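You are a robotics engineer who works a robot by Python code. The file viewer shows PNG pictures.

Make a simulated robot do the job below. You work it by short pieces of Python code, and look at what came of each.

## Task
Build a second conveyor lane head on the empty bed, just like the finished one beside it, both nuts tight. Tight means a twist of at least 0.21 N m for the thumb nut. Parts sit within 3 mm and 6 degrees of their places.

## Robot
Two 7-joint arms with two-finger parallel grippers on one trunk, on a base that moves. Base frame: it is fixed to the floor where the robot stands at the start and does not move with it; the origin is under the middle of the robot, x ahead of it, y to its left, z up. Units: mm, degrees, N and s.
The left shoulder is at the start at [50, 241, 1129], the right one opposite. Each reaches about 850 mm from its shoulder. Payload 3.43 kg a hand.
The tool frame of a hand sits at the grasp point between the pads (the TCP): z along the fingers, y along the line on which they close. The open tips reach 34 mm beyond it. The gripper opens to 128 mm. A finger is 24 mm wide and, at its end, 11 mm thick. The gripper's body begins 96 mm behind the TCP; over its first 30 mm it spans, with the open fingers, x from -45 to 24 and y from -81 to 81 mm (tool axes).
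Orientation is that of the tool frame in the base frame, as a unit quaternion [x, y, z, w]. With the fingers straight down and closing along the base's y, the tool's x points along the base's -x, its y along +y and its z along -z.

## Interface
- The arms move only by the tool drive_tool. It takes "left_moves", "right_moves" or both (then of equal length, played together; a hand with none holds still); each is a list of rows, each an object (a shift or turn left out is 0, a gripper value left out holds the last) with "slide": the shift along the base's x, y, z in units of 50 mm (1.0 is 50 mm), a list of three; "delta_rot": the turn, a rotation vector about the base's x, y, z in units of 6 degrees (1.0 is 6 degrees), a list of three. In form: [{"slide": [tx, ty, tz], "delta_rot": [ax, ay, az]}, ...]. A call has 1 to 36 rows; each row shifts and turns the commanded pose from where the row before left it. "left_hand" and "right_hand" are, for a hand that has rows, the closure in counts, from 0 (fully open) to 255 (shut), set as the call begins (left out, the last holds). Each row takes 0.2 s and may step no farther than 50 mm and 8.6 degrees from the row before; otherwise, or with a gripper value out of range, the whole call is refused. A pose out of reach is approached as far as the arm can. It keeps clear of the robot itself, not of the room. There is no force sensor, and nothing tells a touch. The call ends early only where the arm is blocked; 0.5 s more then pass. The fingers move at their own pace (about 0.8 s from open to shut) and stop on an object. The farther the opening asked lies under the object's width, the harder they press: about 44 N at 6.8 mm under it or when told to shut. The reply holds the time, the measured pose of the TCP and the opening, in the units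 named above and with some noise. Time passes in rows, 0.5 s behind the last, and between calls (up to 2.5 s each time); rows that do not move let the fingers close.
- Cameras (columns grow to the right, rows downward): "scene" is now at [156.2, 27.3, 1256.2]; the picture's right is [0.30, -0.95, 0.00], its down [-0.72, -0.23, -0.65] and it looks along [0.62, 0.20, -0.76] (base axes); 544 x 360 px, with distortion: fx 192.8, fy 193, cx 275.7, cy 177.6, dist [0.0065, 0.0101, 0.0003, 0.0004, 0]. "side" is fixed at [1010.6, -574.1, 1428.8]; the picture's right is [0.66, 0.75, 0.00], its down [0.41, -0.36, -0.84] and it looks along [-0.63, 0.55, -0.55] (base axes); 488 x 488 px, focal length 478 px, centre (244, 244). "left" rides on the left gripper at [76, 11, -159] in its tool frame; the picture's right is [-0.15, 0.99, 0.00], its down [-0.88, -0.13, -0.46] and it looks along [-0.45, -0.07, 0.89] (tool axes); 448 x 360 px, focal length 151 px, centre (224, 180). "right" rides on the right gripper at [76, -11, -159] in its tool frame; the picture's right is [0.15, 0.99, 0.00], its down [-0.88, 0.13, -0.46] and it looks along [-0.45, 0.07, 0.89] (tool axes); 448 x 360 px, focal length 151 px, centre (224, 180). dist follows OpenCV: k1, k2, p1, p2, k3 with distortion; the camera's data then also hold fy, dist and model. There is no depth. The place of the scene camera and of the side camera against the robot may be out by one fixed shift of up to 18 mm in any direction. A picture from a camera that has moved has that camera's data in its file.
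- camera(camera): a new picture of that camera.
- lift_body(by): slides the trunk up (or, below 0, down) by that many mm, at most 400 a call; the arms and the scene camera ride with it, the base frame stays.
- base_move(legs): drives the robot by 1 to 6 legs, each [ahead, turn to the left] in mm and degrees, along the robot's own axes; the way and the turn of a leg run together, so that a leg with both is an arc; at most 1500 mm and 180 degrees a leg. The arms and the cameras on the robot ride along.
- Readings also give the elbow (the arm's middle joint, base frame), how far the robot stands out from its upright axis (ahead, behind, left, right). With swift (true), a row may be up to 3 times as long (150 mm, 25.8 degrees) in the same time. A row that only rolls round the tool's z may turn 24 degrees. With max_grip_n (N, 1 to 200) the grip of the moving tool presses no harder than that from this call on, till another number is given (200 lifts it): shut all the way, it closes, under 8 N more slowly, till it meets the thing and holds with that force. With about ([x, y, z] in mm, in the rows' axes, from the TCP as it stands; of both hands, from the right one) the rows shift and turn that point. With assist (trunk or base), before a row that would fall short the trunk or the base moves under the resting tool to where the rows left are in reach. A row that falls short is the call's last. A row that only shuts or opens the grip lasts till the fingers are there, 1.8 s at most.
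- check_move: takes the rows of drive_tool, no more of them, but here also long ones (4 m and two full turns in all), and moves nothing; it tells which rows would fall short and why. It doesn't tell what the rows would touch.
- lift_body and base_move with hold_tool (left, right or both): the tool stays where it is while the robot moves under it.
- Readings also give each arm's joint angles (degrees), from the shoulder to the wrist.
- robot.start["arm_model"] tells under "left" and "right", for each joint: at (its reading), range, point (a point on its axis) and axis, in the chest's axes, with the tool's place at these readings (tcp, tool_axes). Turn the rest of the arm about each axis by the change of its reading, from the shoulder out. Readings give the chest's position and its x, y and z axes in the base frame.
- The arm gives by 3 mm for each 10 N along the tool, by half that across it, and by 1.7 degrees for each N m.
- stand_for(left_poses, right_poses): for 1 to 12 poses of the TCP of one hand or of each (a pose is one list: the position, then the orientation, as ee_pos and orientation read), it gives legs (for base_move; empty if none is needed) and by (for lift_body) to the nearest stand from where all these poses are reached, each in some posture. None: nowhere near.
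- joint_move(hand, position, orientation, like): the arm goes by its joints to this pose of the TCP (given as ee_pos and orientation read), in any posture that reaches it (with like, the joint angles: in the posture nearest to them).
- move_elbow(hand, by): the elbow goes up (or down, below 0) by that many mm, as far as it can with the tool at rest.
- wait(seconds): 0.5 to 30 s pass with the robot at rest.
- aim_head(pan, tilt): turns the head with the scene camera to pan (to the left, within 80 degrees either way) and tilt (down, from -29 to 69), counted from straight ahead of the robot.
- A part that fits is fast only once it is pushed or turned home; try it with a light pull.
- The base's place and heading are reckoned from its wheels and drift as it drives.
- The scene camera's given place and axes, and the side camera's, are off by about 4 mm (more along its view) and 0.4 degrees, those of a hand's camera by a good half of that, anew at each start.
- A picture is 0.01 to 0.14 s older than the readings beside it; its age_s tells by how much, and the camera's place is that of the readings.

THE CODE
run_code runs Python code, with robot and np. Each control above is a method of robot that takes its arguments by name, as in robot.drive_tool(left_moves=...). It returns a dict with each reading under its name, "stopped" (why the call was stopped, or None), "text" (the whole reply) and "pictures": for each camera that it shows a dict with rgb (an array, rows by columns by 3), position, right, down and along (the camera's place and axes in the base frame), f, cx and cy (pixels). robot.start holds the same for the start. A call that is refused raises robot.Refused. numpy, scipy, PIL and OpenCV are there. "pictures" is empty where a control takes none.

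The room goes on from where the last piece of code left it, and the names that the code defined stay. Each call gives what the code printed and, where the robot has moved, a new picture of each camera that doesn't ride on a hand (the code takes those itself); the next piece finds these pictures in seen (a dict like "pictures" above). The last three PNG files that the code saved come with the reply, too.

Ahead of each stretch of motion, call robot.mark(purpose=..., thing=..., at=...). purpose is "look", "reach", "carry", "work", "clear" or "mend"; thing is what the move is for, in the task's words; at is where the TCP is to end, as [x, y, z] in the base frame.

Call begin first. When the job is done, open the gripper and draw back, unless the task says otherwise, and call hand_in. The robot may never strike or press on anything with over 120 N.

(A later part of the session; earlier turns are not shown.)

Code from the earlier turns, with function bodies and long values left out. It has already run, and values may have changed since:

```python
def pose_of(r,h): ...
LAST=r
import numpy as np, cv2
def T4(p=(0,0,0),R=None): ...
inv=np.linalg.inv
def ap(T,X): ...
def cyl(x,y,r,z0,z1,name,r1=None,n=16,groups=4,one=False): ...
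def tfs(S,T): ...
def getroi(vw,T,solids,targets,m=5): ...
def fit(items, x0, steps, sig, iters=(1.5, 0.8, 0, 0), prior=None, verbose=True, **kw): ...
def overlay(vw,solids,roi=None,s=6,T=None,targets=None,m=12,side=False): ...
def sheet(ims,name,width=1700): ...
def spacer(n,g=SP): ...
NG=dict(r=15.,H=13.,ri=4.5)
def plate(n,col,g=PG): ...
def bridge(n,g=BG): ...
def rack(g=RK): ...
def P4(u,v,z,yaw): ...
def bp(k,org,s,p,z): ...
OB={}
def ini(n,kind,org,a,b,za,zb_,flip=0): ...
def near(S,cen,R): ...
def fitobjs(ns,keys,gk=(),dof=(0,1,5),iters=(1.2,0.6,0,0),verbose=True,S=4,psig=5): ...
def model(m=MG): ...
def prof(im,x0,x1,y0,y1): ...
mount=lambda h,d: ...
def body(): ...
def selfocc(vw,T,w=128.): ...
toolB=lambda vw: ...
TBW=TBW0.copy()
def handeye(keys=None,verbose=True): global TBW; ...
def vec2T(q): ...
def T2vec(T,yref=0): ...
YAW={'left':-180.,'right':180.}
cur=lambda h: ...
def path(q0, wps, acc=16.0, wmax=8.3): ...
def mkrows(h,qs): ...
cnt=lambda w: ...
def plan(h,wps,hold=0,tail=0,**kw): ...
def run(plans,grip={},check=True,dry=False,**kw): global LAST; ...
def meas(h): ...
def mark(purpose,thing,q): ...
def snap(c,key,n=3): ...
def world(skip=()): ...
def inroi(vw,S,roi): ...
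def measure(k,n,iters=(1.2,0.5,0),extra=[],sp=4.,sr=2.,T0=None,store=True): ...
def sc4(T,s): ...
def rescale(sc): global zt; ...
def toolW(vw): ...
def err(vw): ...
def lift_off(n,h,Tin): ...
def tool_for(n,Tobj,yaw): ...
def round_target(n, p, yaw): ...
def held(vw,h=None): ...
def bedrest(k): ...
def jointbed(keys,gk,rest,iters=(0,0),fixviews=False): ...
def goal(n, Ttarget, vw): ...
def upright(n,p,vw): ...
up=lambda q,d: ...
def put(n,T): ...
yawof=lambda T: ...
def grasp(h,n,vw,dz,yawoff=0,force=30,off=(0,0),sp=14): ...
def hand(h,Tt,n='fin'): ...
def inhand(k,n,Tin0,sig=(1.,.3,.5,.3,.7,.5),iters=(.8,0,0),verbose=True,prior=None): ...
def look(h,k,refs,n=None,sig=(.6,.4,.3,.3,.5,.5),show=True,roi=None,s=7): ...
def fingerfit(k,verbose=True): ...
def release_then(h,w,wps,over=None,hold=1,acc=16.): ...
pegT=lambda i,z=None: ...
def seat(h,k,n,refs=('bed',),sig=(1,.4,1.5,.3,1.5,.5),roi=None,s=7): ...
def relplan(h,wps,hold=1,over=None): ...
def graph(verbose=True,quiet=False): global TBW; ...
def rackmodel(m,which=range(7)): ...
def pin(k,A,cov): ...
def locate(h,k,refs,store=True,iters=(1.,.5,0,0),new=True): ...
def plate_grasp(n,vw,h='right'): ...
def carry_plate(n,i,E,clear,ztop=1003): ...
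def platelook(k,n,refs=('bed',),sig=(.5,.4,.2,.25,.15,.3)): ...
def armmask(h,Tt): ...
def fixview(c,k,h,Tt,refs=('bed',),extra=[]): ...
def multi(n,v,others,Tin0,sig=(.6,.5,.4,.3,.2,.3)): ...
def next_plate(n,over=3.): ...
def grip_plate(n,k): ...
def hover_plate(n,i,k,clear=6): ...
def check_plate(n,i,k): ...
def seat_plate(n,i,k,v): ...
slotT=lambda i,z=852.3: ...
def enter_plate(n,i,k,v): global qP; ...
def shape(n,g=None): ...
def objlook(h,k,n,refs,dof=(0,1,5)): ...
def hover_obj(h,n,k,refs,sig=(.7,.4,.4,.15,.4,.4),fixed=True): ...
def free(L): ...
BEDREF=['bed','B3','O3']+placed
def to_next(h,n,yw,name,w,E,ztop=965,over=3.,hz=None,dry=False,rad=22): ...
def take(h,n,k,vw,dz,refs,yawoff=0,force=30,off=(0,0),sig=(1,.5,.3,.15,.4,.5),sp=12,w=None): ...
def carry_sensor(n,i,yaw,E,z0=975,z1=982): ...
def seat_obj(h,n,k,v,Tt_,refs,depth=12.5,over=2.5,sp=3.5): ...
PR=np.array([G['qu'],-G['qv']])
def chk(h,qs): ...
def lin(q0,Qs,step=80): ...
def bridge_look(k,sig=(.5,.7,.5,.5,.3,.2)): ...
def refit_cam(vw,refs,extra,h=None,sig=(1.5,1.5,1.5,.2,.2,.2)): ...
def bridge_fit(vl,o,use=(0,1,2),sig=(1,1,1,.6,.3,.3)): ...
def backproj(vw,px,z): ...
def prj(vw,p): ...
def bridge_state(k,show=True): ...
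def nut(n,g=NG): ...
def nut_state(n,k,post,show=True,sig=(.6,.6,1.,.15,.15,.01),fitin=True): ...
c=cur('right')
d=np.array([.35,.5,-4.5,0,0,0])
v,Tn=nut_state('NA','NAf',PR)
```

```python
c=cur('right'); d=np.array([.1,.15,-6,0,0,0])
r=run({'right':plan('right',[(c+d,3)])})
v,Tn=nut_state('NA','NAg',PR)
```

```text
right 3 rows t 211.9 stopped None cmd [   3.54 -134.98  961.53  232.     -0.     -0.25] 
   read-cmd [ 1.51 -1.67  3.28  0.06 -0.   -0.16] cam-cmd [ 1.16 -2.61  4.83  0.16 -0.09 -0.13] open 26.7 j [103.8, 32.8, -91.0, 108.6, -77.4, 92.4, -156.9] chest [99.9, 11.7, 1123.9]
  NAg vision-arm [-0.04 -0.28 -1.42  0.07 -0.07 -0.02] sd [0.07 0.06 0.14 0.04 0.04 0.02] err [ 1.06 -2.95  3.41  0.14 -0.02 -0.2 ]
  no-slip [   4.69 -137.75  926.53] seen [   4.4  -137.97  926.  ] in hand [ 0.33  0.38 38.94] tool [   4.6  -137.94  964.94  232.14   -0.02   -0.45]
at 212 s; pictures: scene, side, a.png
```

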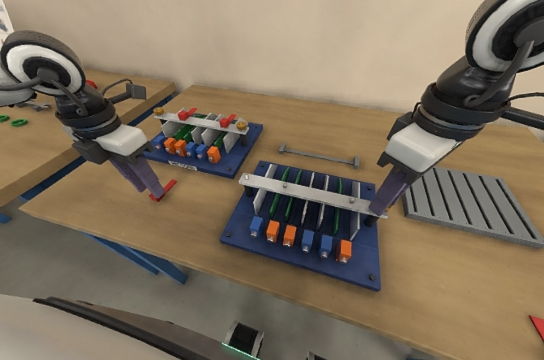

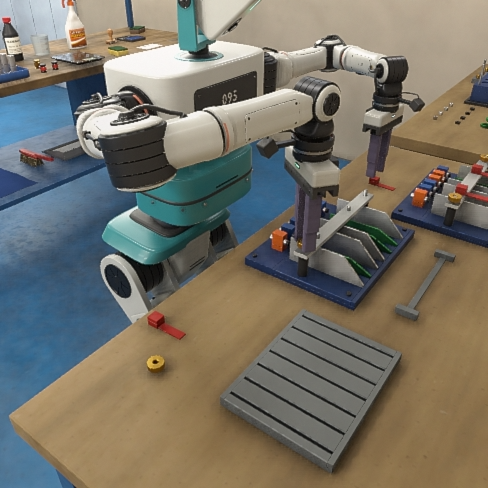

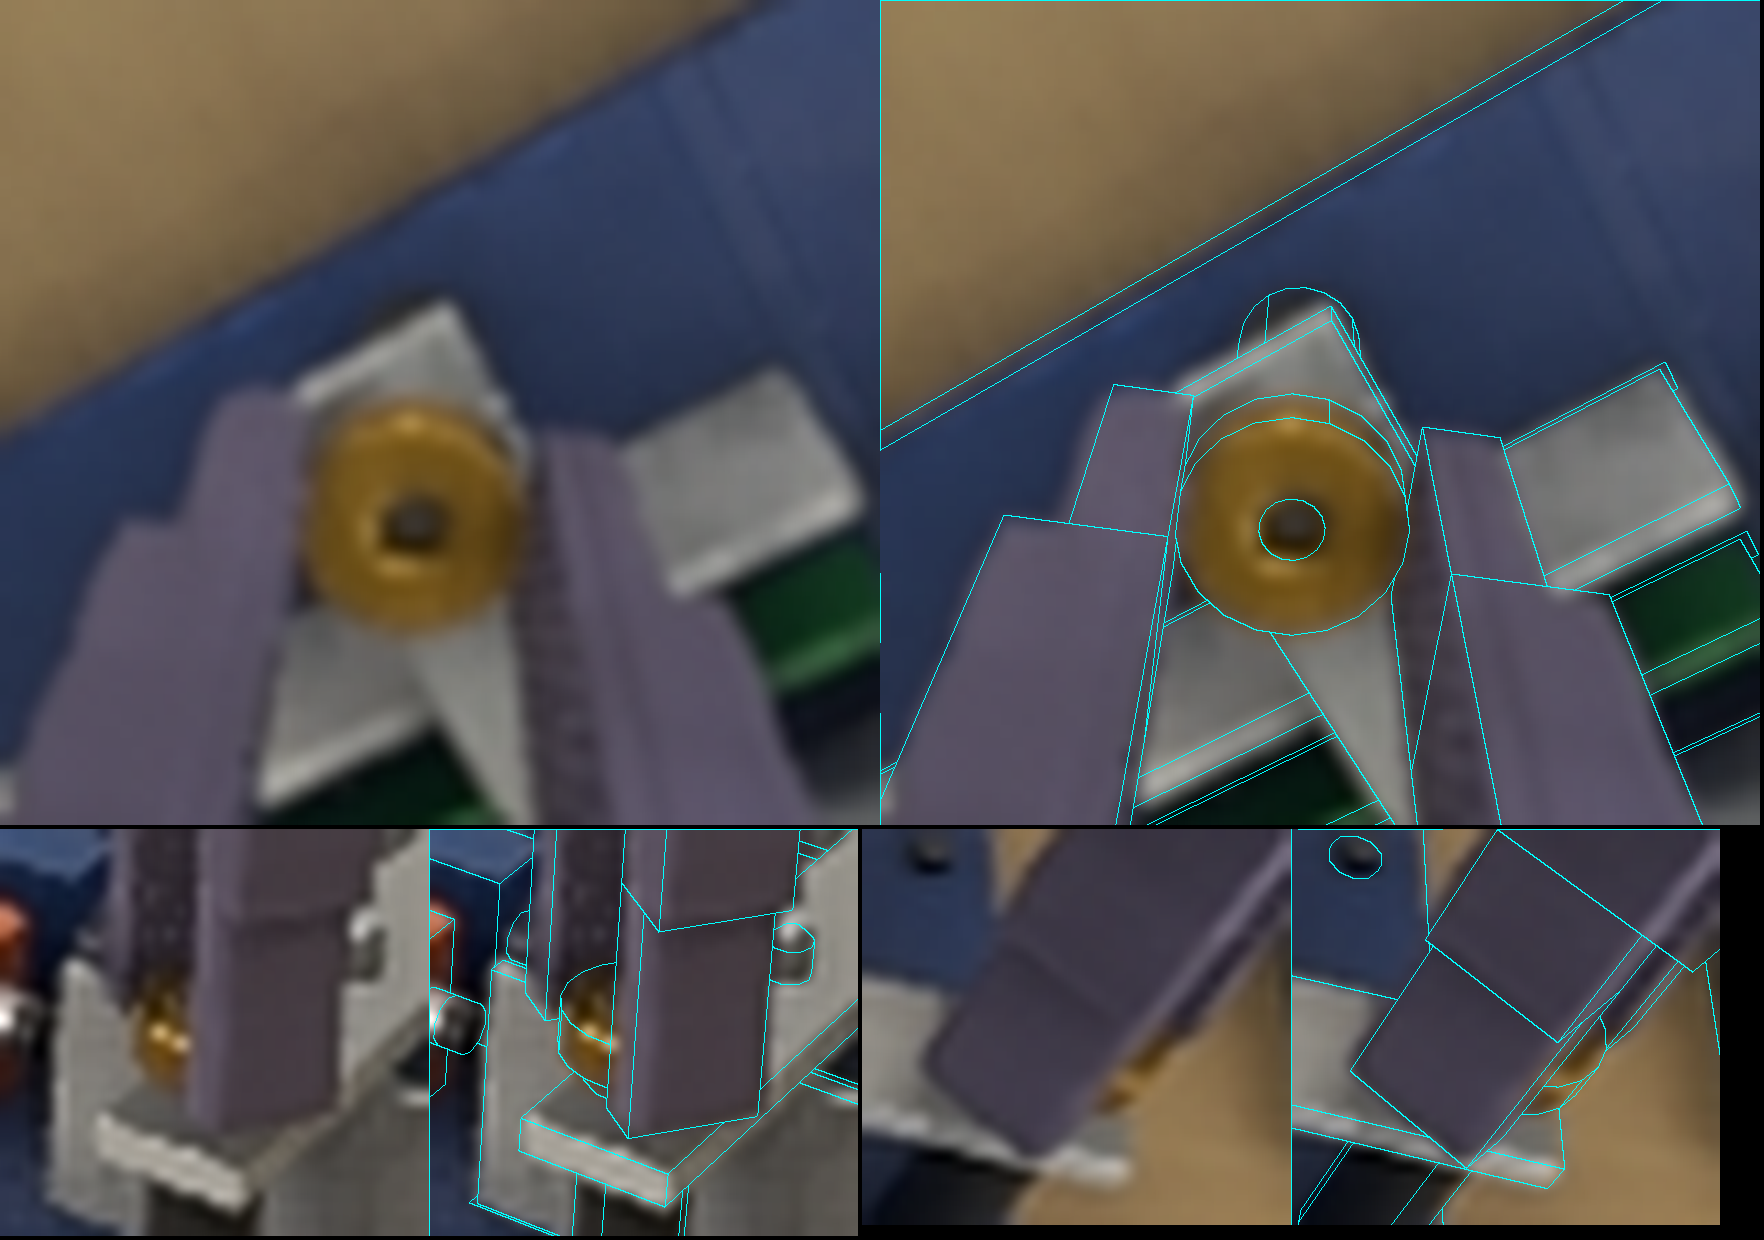

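```python
def roll(q0,dy,step=23.5):
    n=int(np.ceil(abs(dy)/step+1)); w=np.ones(n); w[0]=w[-1]=.5
    if n<3: w=np.ones(n)
    a=np.cumsum(w)/w.sum()*dy
    return [q0+np.array([0,0,0,x,0,0]) for x in a]
c=cur('right'); mark('work','thumb nut',up(c,0))
c1=c+np.array([.1,0,1.6,0,0,.1])
r=run({'right':[c1]+roll(c1,-318)})
if r is not None: v,Tn=nut_state('NA','NAh',PR)
```

```text
right 16 rows t 215.5 stopped None cmd [   3.64 -134.98  963.13  -86.     -0.     -0.15] 
   read-cmd [ 0.94 -1.46  0.98 -0.04 -0.15 -0.03] cam-cmd [ 2.35 -1.93  1.71 -0.07 -0.15  0.05] open 26.7 j [130.1, 25.7, -122.6, 108.6, -58.4, 69.3, 151.8] chest [100.3, 11.8, 1123.5]
  NAh vision-arm [-0.39 -0.65 -1.25  0.11 -0.03  0.26] sd [0.06 0.05 0.12 0.04 0.04 0.03] err [ 1.93 -2.66  0.46  0.19 -0.04  0.02]
  no-slip [   5.36 -137.67  925.18] seen [   5.03 -137.45  924.96] in hand [-0.27  0.61 38.63] tool [   5.57 -137.65  963.59  -85.81   -0.04   -0.13]
at 215 s; pictures: scene, side, a.png
```

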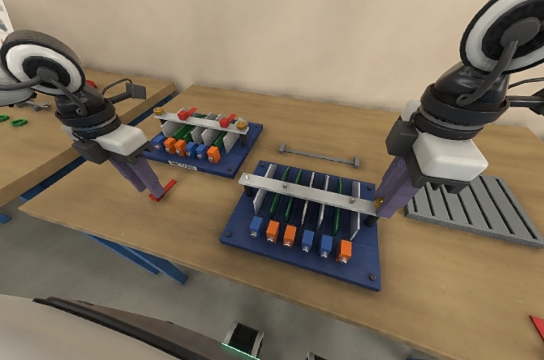

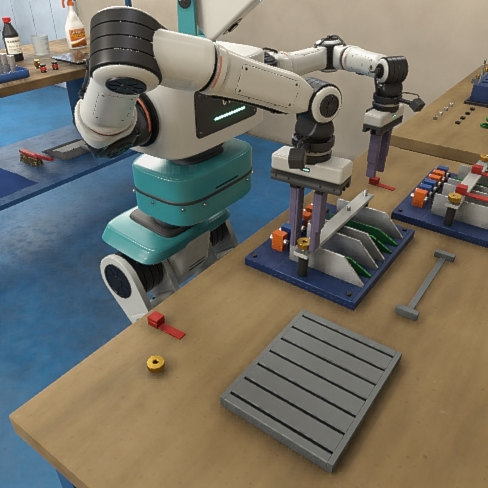

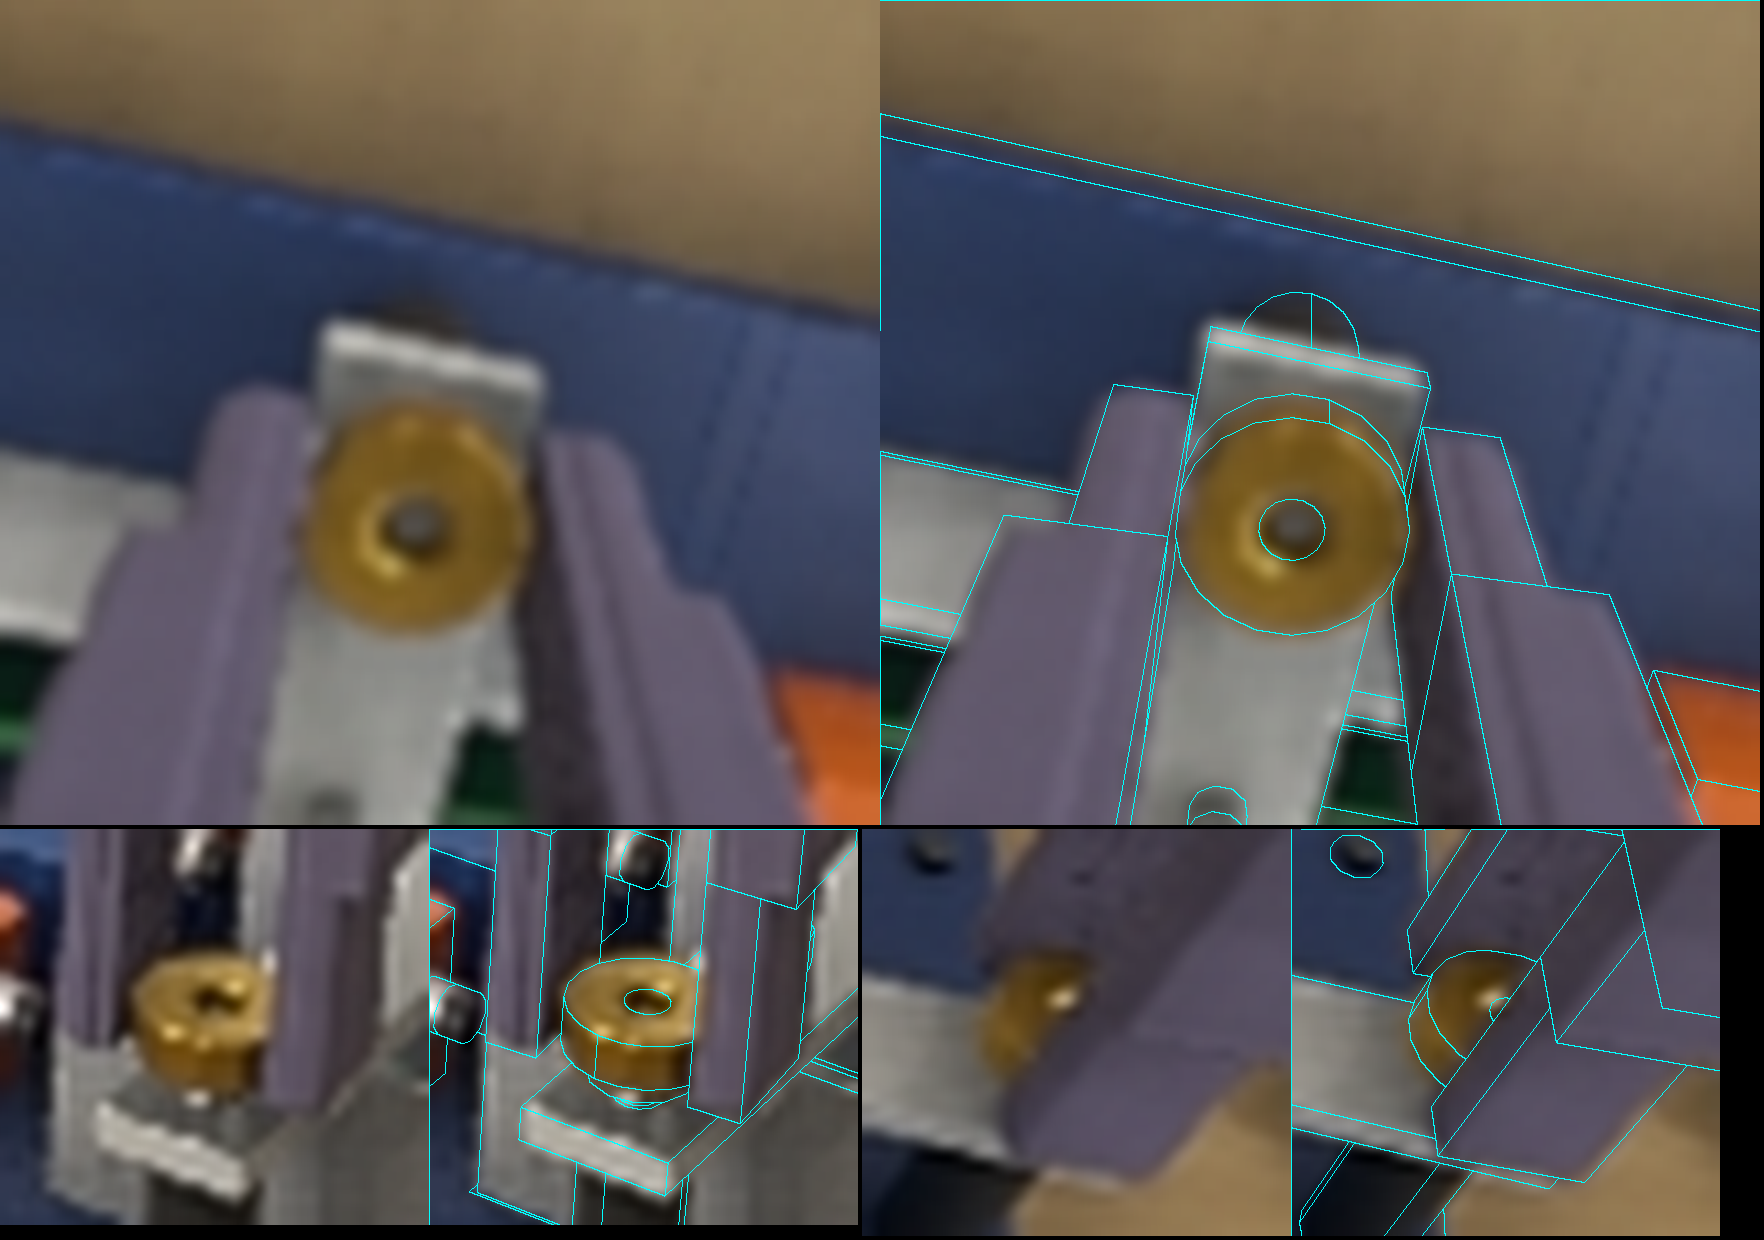

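```python
def rewind(h,y1,dz=0,dxy=(0,0),w=37):
    c=cur(h); s=np.sign(y1-c[3]); c1=c+np.array([dxy[0],dxy[1],dz,8*s,0,0]); n=int(np.ceil(abs(y1-c1[3])/23.7+.5)); wt=np.ones(n); wt[-1]=.5
    qs=[c,c1]+[c1+np.array([0,0,0,x,0,0]) for x in np.cumsum(wt)/wt.sum()*(y1-c1[3])]
    return run({h:qs},grip={h:w})
def turn(h,y1,force=25,step=23.5):
    c=cur(h); return run({h:[c]+roll(c,y1-c[3],step)},grip={h:0},max_grip_n=force)
def nut_free(n,k,post,z0,show=True,fixed=True):
    # height of the nut on its stud, from the hand camera (axis known) and the side camera
    h='right'; v=locate(h,k,BEDREF,store=False); Tt=toolW(v); loc=shape(n); items=[]; vs=[v]
    if fixed: vs.append(snap('side',k+'d'))
    for vw in vs:
        T0=P4(post[0],post[1],z0,0); roi=getroi(vw,vw.T,tfs(loc,T0),(n+'_',),10); base=inroi(vw,world(skip=(n,))+hand(h,Tt,'xf'),roi)
        def build(x,vw=vw,base=base): return vw.T,tfs(loc,P4(post[0]+x[1],post[1]+x[2],z0+x[0],0))+base
        items.append((vw,build,(n+'_',)))
    x,cov=fit(items,np.zeros(3),[.4,.35,.35],[3,.3,.3],iters=(.4,0,0),S=5,verbose=False); T=P4(post[0]+x[1],post[1]+x[2],z0+x[0],0)
    print('  nut',T[:3,3],'sd',np.sqrt(np.diag(cov)),'in tool',ap(inv(Tt),T[:3,3]),'tool',T2vec(Tt,YAW[h]))
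    if show:
        S=world(skip=(n,))+tfs(loc,T)+hand(h,Tt); sheet([overlay(v,S,roi=(185,120,265,195),s=11,side=True)]+[overlay(x_,S,targets=(n+'_',),s=14,side=True,m=11) for x_ in vs[1:]],'a.png',1900)
    return v,T
v,Tn=nut_free('NA','NAh2',PR,925,show=False)
r=rewind('right',236,dz=1.2,dxy=(-.2,.4))
v,Tn=nut_free('NA','NAi',PR,925)
```

```text
NAh2 vision-arm [-0.39 -0.64 -1.26  0.11 -0.03  0.26] sd [0.06 0.05 0.11 0.04 0.04 0.03] err [ 1.94 -2.66  0.45  0.19 -0.03  0.02]
  nut [   4.58 -137.28  924.96] sd [0.27 0.18 0.22] in tool [-0.47  1.05 38.62] tool [   5.58 -137.64  963.58  -85.81   -0.03   -0.13]
right 16 rows t 219.6 stopped None cmd [   3.44 -134.58  964.33  236.     -0.     -0.15] 
   read-cmd [ 1.6  -1.66 -0.12  0.36  0.08 -0.11] cam-cmd [ 2.69 -1.82  0.36  0.29  0.2  -0.1 ] open 37.3 j [102.5, 32.9, -89.9, 108.7, -78.1, 93.0, -161.0] chest [99.6, 11.7, 1124.6]
  NAi vision-arm [-0.93 -1.13 -1.64  0.07  0.14  0.13] sd [0.07 0.07 0.15 0.05 0.05 0.03] err [ 1.87 -2.99 -1.27  0.42  0.27  0.03]
  nut [   4.89 -137.17  924.1 ] sd [0.5  0.17 0.2 ] in tool [ 0.09  0.54 38.96] tool [   5.31 -137.58  963.06  236.42    0.27   -0.12]
at 220 s; pictures: scene, side, a.png
```

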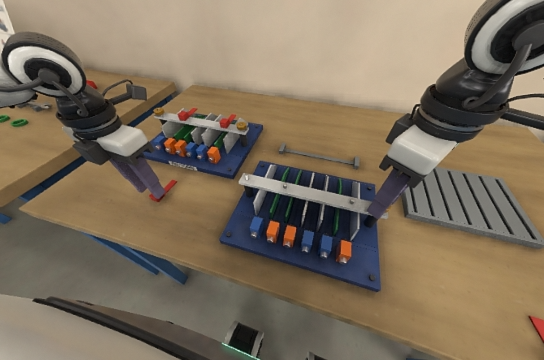

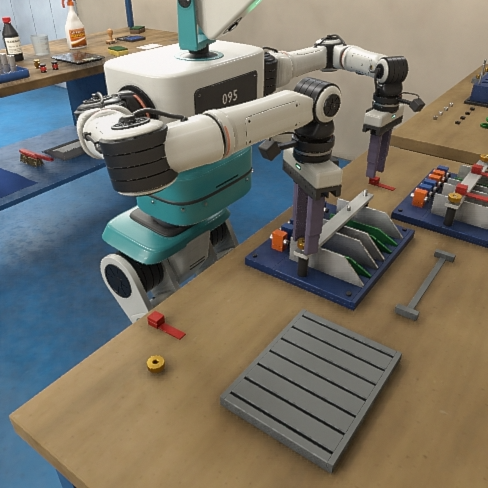

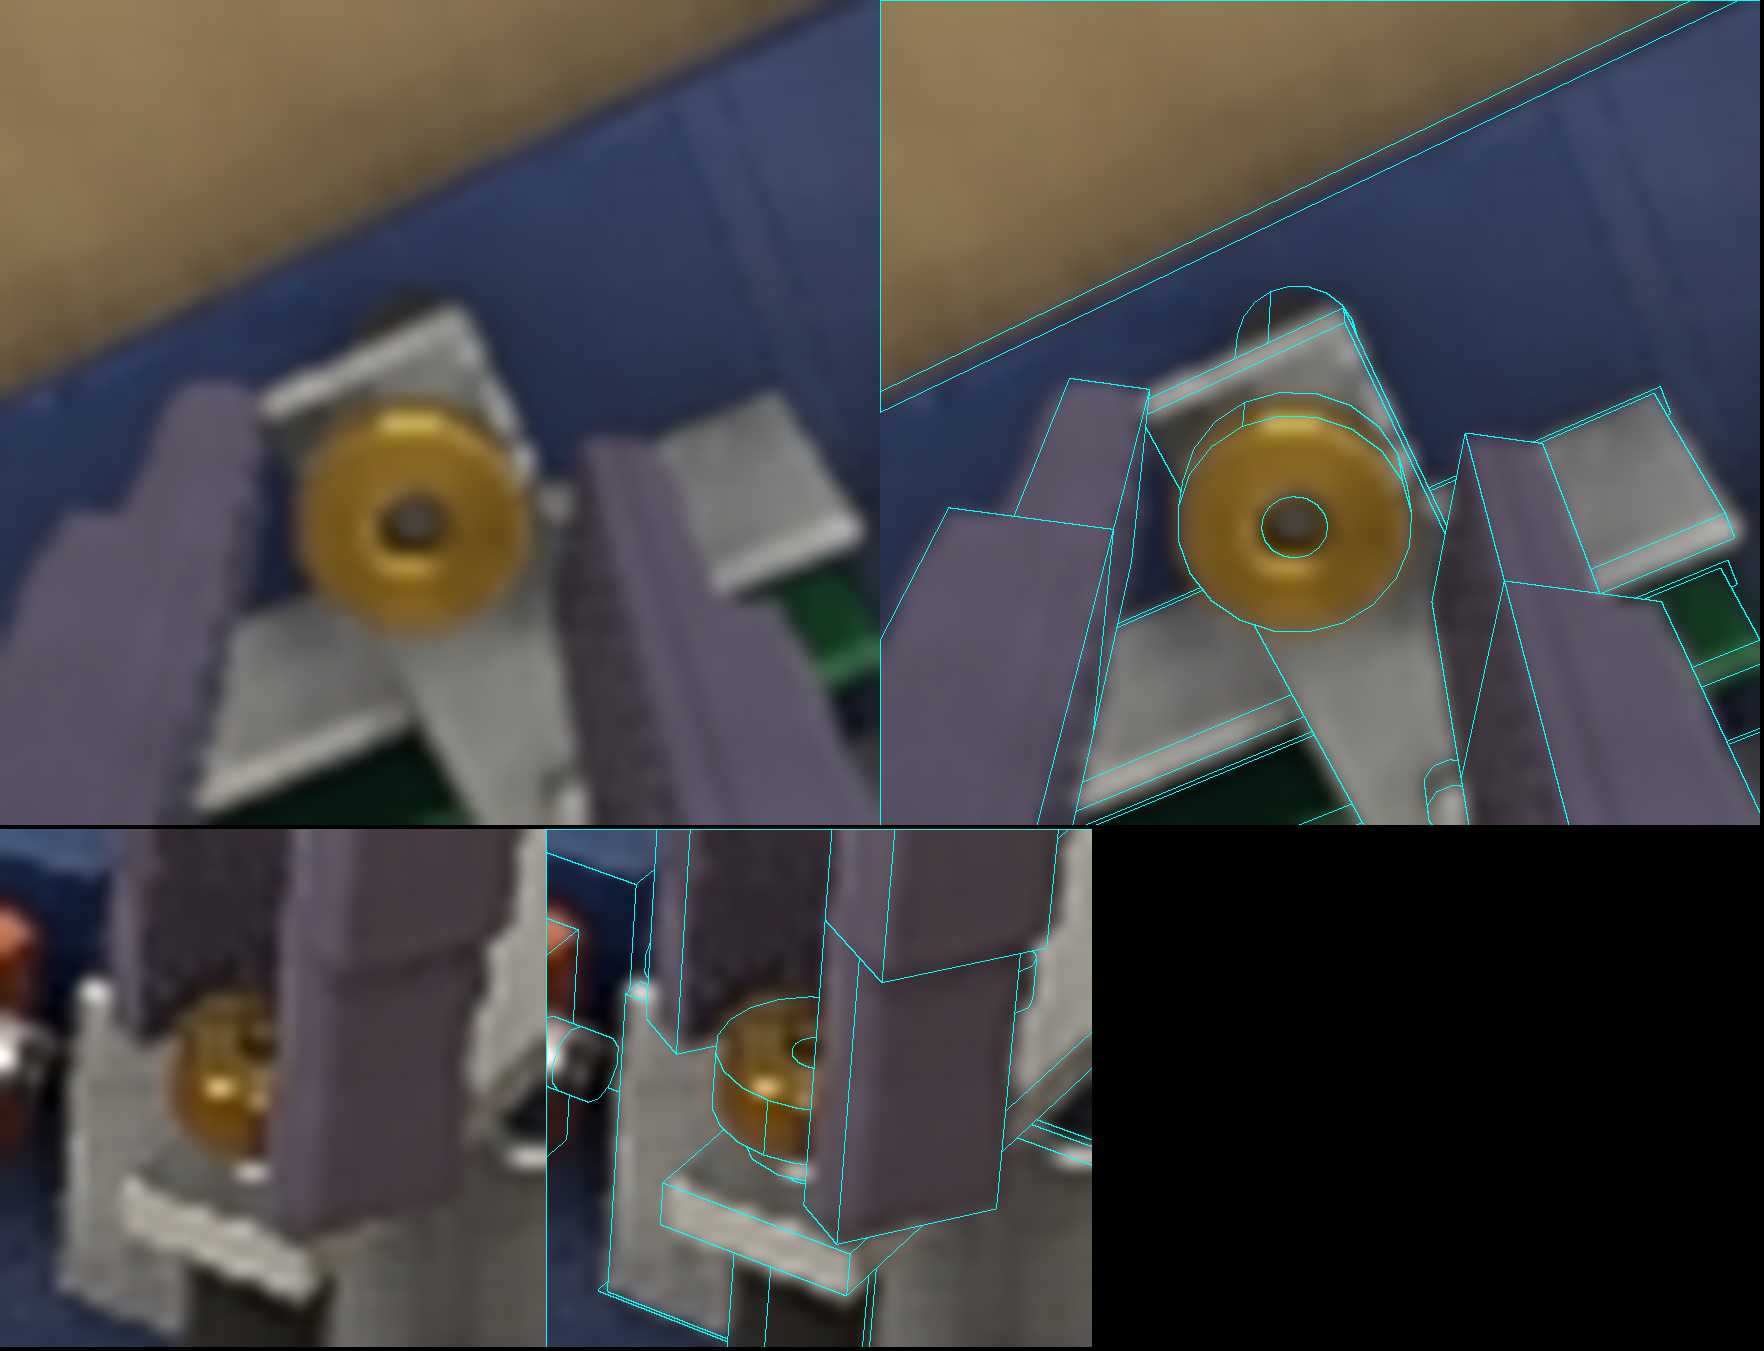

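```python
def turn(h,y1,force=25,dz=-1.3):
    c=cur(h); s=np.sign(y1-c[3]); c1=c+np.array([0,0,dz,8*s,0,0]); n=int(np.ceil(abs(y1-c1[3])/23.7+.5)); wt=np.ones(n); wt[-1]=.5
    qs=[c,c1]+[c1+np.array([0,0,0,x,0,0]) for x in np.cumsum(wt)/wt.sum()*(y1-c1[3])]
    return run({h:qs},grip={h:0},max_grip_n=force)
r=turn('right',-92)
v,Tn=nut_free('NA','NAj',PR,924)
```

```text
right 17 rows t 224.0 stopped None cmd [   3.44 -134.58  963.03  -92.     -0.     -0.15] 
   read-cmd [ 1.01 -1.52 -0.42  0.17  0.16 -0.06] cam-cmd [ 2.11 -2.93  0.06  0.21 -0.02 -0.21] open 26.4 j [130.0, 25.7, -122.7, 108.8, -58.6, 68.9, 157.8] chest [100.4, 10.7, 1123.2]
  NAj vision-arm [-0.53  0.03 -0.93  0.08 -0.01  0.1 ] sd [0.06 0.05 0.11 0.05 0.04 0.03] err [ 1.57 -2.96 -0.87  0.3   0.06 -0.22]
  nut [   4.67 -137.34  924.47] sd [0.35 0.23 0.25] in tool [-0.14  0.59 37.68] tool [   5.01 -137.54  962.16  -91.7     0.06   -0.37]
at 224 s; pictures: scene, side, a.png
```

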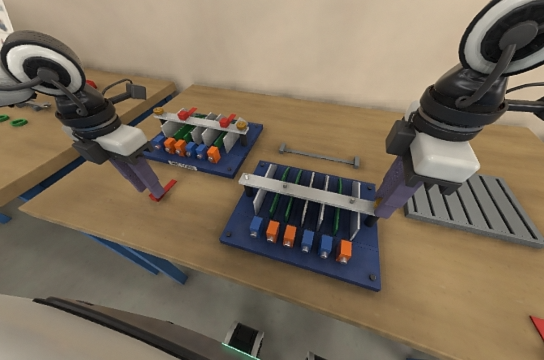

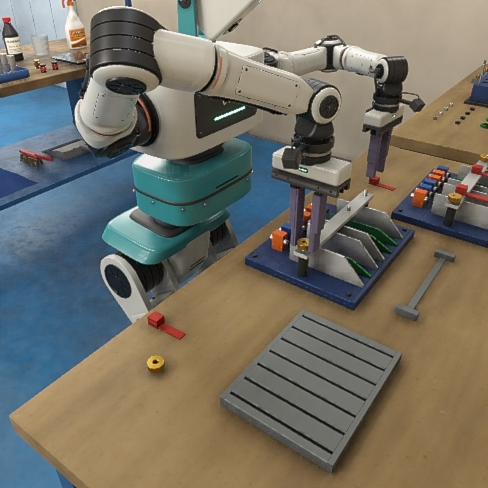

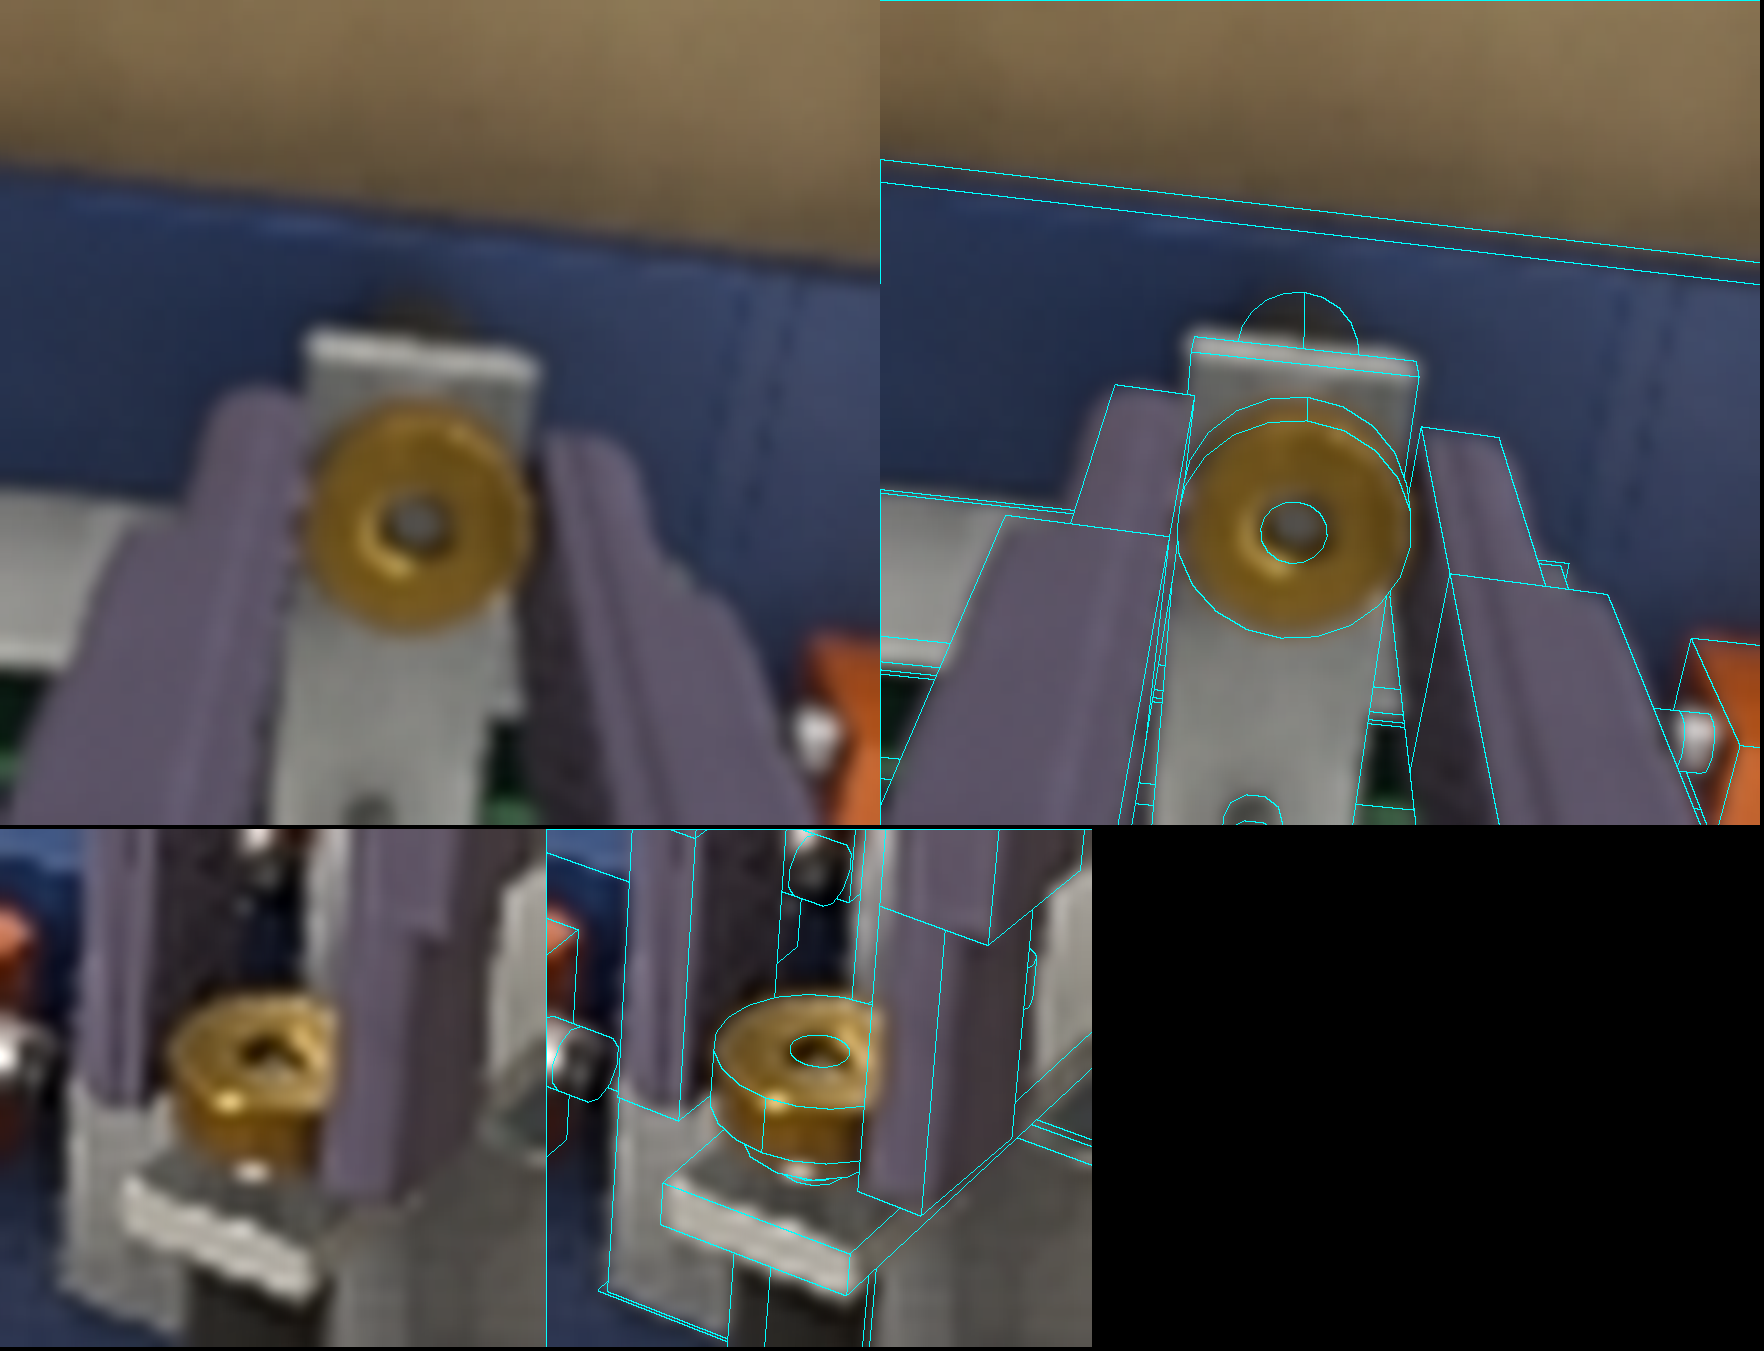

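```python
def cycle(n,k,post,y0,y1,z0,force=25,dz=-1.2,dzr=0,dxy=(0,0),show=True):
    r=rewind('right',y0,dz=dzr,dxy=dxy)
    if r is None or r['stopped']: raise RuntimeError
    v,T=nut_free(n,k+'o',post,z0,show=False)
    r=turn('right',y1,force,dz)
    if r is None or r['stopped']: raise RuntimeError
    return nut_free(n,k,post,z0+dz,show=show)
v,Tn=cycle('NA','NAk',PR,236,-92,923.5)
```

```text
right 17 rows t 228.2 stopped None cmd [   3.44 -134.58  963.03  236.     -0.     -0.15] 
   read-cmd [ 1.03 -1.01 -0.62  0.36  0.12 -0.22] cam-cmd [ 1.32 -2.04 -1.03  0.22 -0.   -0.18] open 36.7 j [102.2, 32.8, -89.6, 108.8, -78.4, 93.1, -160.6] chest [100.3, 10.8, 1123.1]
  NAko vision-arm [-0.34 -0.12 -1.11  0.31 -0.15  0.02] sd [0.07 0.06 0.14 0.04 0.05 0.03] err [ 0.86 -2.39 -2.14  0.24  0.3  -0.32]
  nut [   4.63 -136.93  922.8 ] sd [0.67 0.19 0.23] in tool [ 0.12 -0.1  38.09] tool [   4.3  -136.98  960.89  236.24    0.3    -0.47]
right 17 rows t 232.7 stopped None cmd [   3.44 -134.58  961.83  -92.     -0.     -0.15] 
   read-cmd [ 2.55 -0.64 -0.52 -0.16 -0.11 -0.27] cam-cmd [ 0.54 -1.8  -1.08 -0.08 -0.2  -0.23] open 26.7 j [129.0, 25.9, -121.7, 108.8, -59.8, 69.6, 159.0] chest [100.5, 10.7, 1123.4]
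  NAk vision-arm [ 0.85 -0.47 -0.17  0.14 -0.12 -0.07] sd [0.06 0.05 0.11 0.05 0.04 0.03] err [ 1.29 -2.38 -1.25 -0.15 -0.06 -0.35]
  nut [   4.64 -137.09  922.94] sd [0.37 0.25 0.26] in tool [ 0.1   0.41 37.64] tool [   4.72 -136.97  960.58  -92.15   -0.06   -0.5 ]
at 233 s; pictures: scene, side, a.png
```

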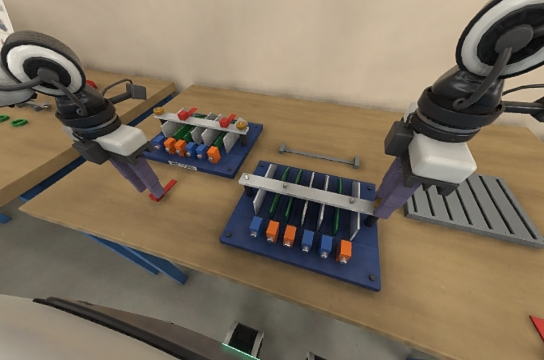

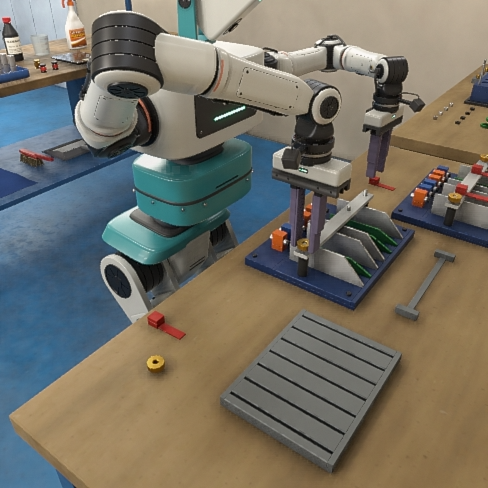

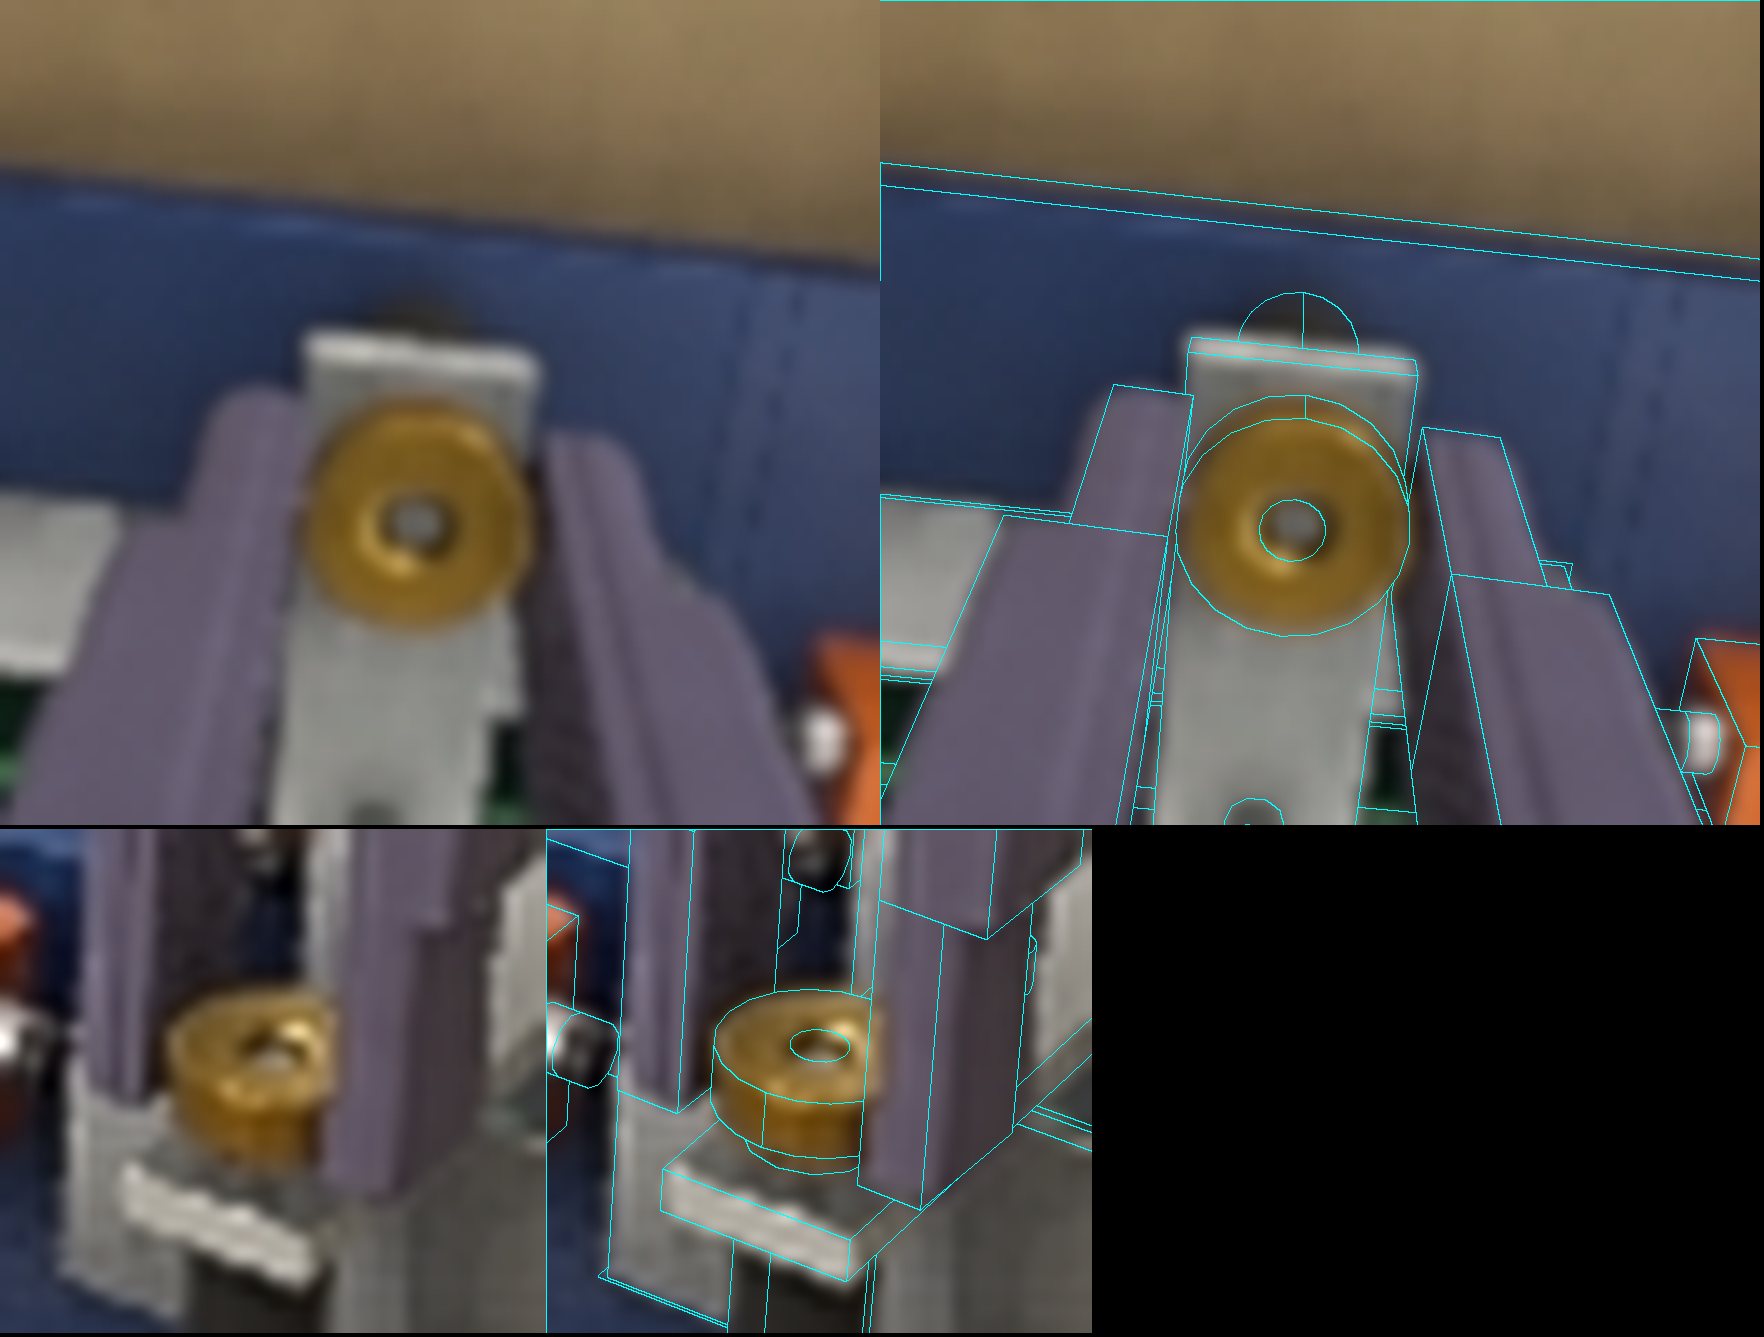

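```python
def lag(h):
    m=T2vec(inv(TBW)@T4(*pose_of(LAST,h)),YAW[h]); c=cur(h); return (m[3]-c[3]+meas(h)[3]-c[3])/2
def more(h,dy):
    c=cur(h); return run({h:roll(c,dy)})
def stroke(parts,force=25,dz=-1.2,lim=.65):
    h='right'; r=turn(h,parts[0],force,dz); L=lag(h); print('   lag',L)
    for y in parts[1:]:
        if L>lim or r['stopped']: break
        r=more(h,y-cur(h)[3]); L=lag(h); print('   lag',L)
    return L
r=rewind('right',236,dz=.3)
v,T=nut_free('NA','NAlo',PR,922.4,show=False)
L=stroke([70,-92])
v,Tn=nut_free('NA','NAl',PR,921.3)
```

```text
right 17 rows t 237.1 stopped None cmd [   3.44 -134.58  962.13  236.     -0.     -0.15] 
   read-cmd [ 0.73 -0.95 -0.32  0.2   0.14  0.04] cam-cmd [ 1.08 -1.36 -0.11  0.25 -0.01  0.1 ] open 36.6 j [102.2, 32.8, -90.0, 108.6, -78.2, 92.8, -160.9] chest [99.7, 10.8, 1124.1]
  NAlo vision-arm [-0.12 -0.23 -1.75  0.22 -0.    0.12] sd [0.05 0.05 0.12 0.04 0.04 0.02] err [ 0.96 -1.76 -1.86  0.37  0.21  0.1 ]
  nut [   4.64 -136.94  921.7 ] sd [0.2  0.14 0.17] in tool [ 0.5  -0.58 38.57] tool [   4.39 -136.34  960.27  236.37    0.21   -0.05]
right 10 rows t 240.3 stopped None cmd [   3.44 -134.58  960.93   70.     -0.     -0.15] 
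   read-cmd [ 0.98 -3.47 -0.81  0.08 -0.56  0.19] cam-cmd [ 1.53 -3.49  0.88  0.09 -0.36  0.12] open 26.7 j [111.9, 31.9, -101.7, 108.5, -72.4, 84.9, 3.1] chest [99.6, 10.0, 1126.0]
   lag 0.08039148279597441
right 8 rows t 242.3 stopped None cmd [   3.44 -134.58  960.93  -92.     -0.     -0.15] 
   read-cmd [ 1.65 -0.95 -1.32  0.    0.18  0.1 ] cam-cmd [ 2.15 -2.08 -0.49  0.02  0.14  0.08] open 26.6 j [128.4, 26.3, -121.4, 108.6, -59.8, 69.8, 158.5] chest [99.6, 12.0, 1124.7]
   lag 0.011456672551005909
  NAl vision-arm [-0.43 -0.41 -0.71  0.17 -0.04  0.03] sd [0.07 0.05 0.11 0.05 0.04 0.02] err [ 1.69 -2.63 -1.2   0.05  0.31  0.04]
  nut [   4.72 -136.98  921.41] sd [0.3  0.23 0.25] in tool [-0.    0.48 38.33] tool [   5.12 -137.21  959.73  -91.95    0.31   -0.11]
at 242 s; pictures: scene, side, a.png
```

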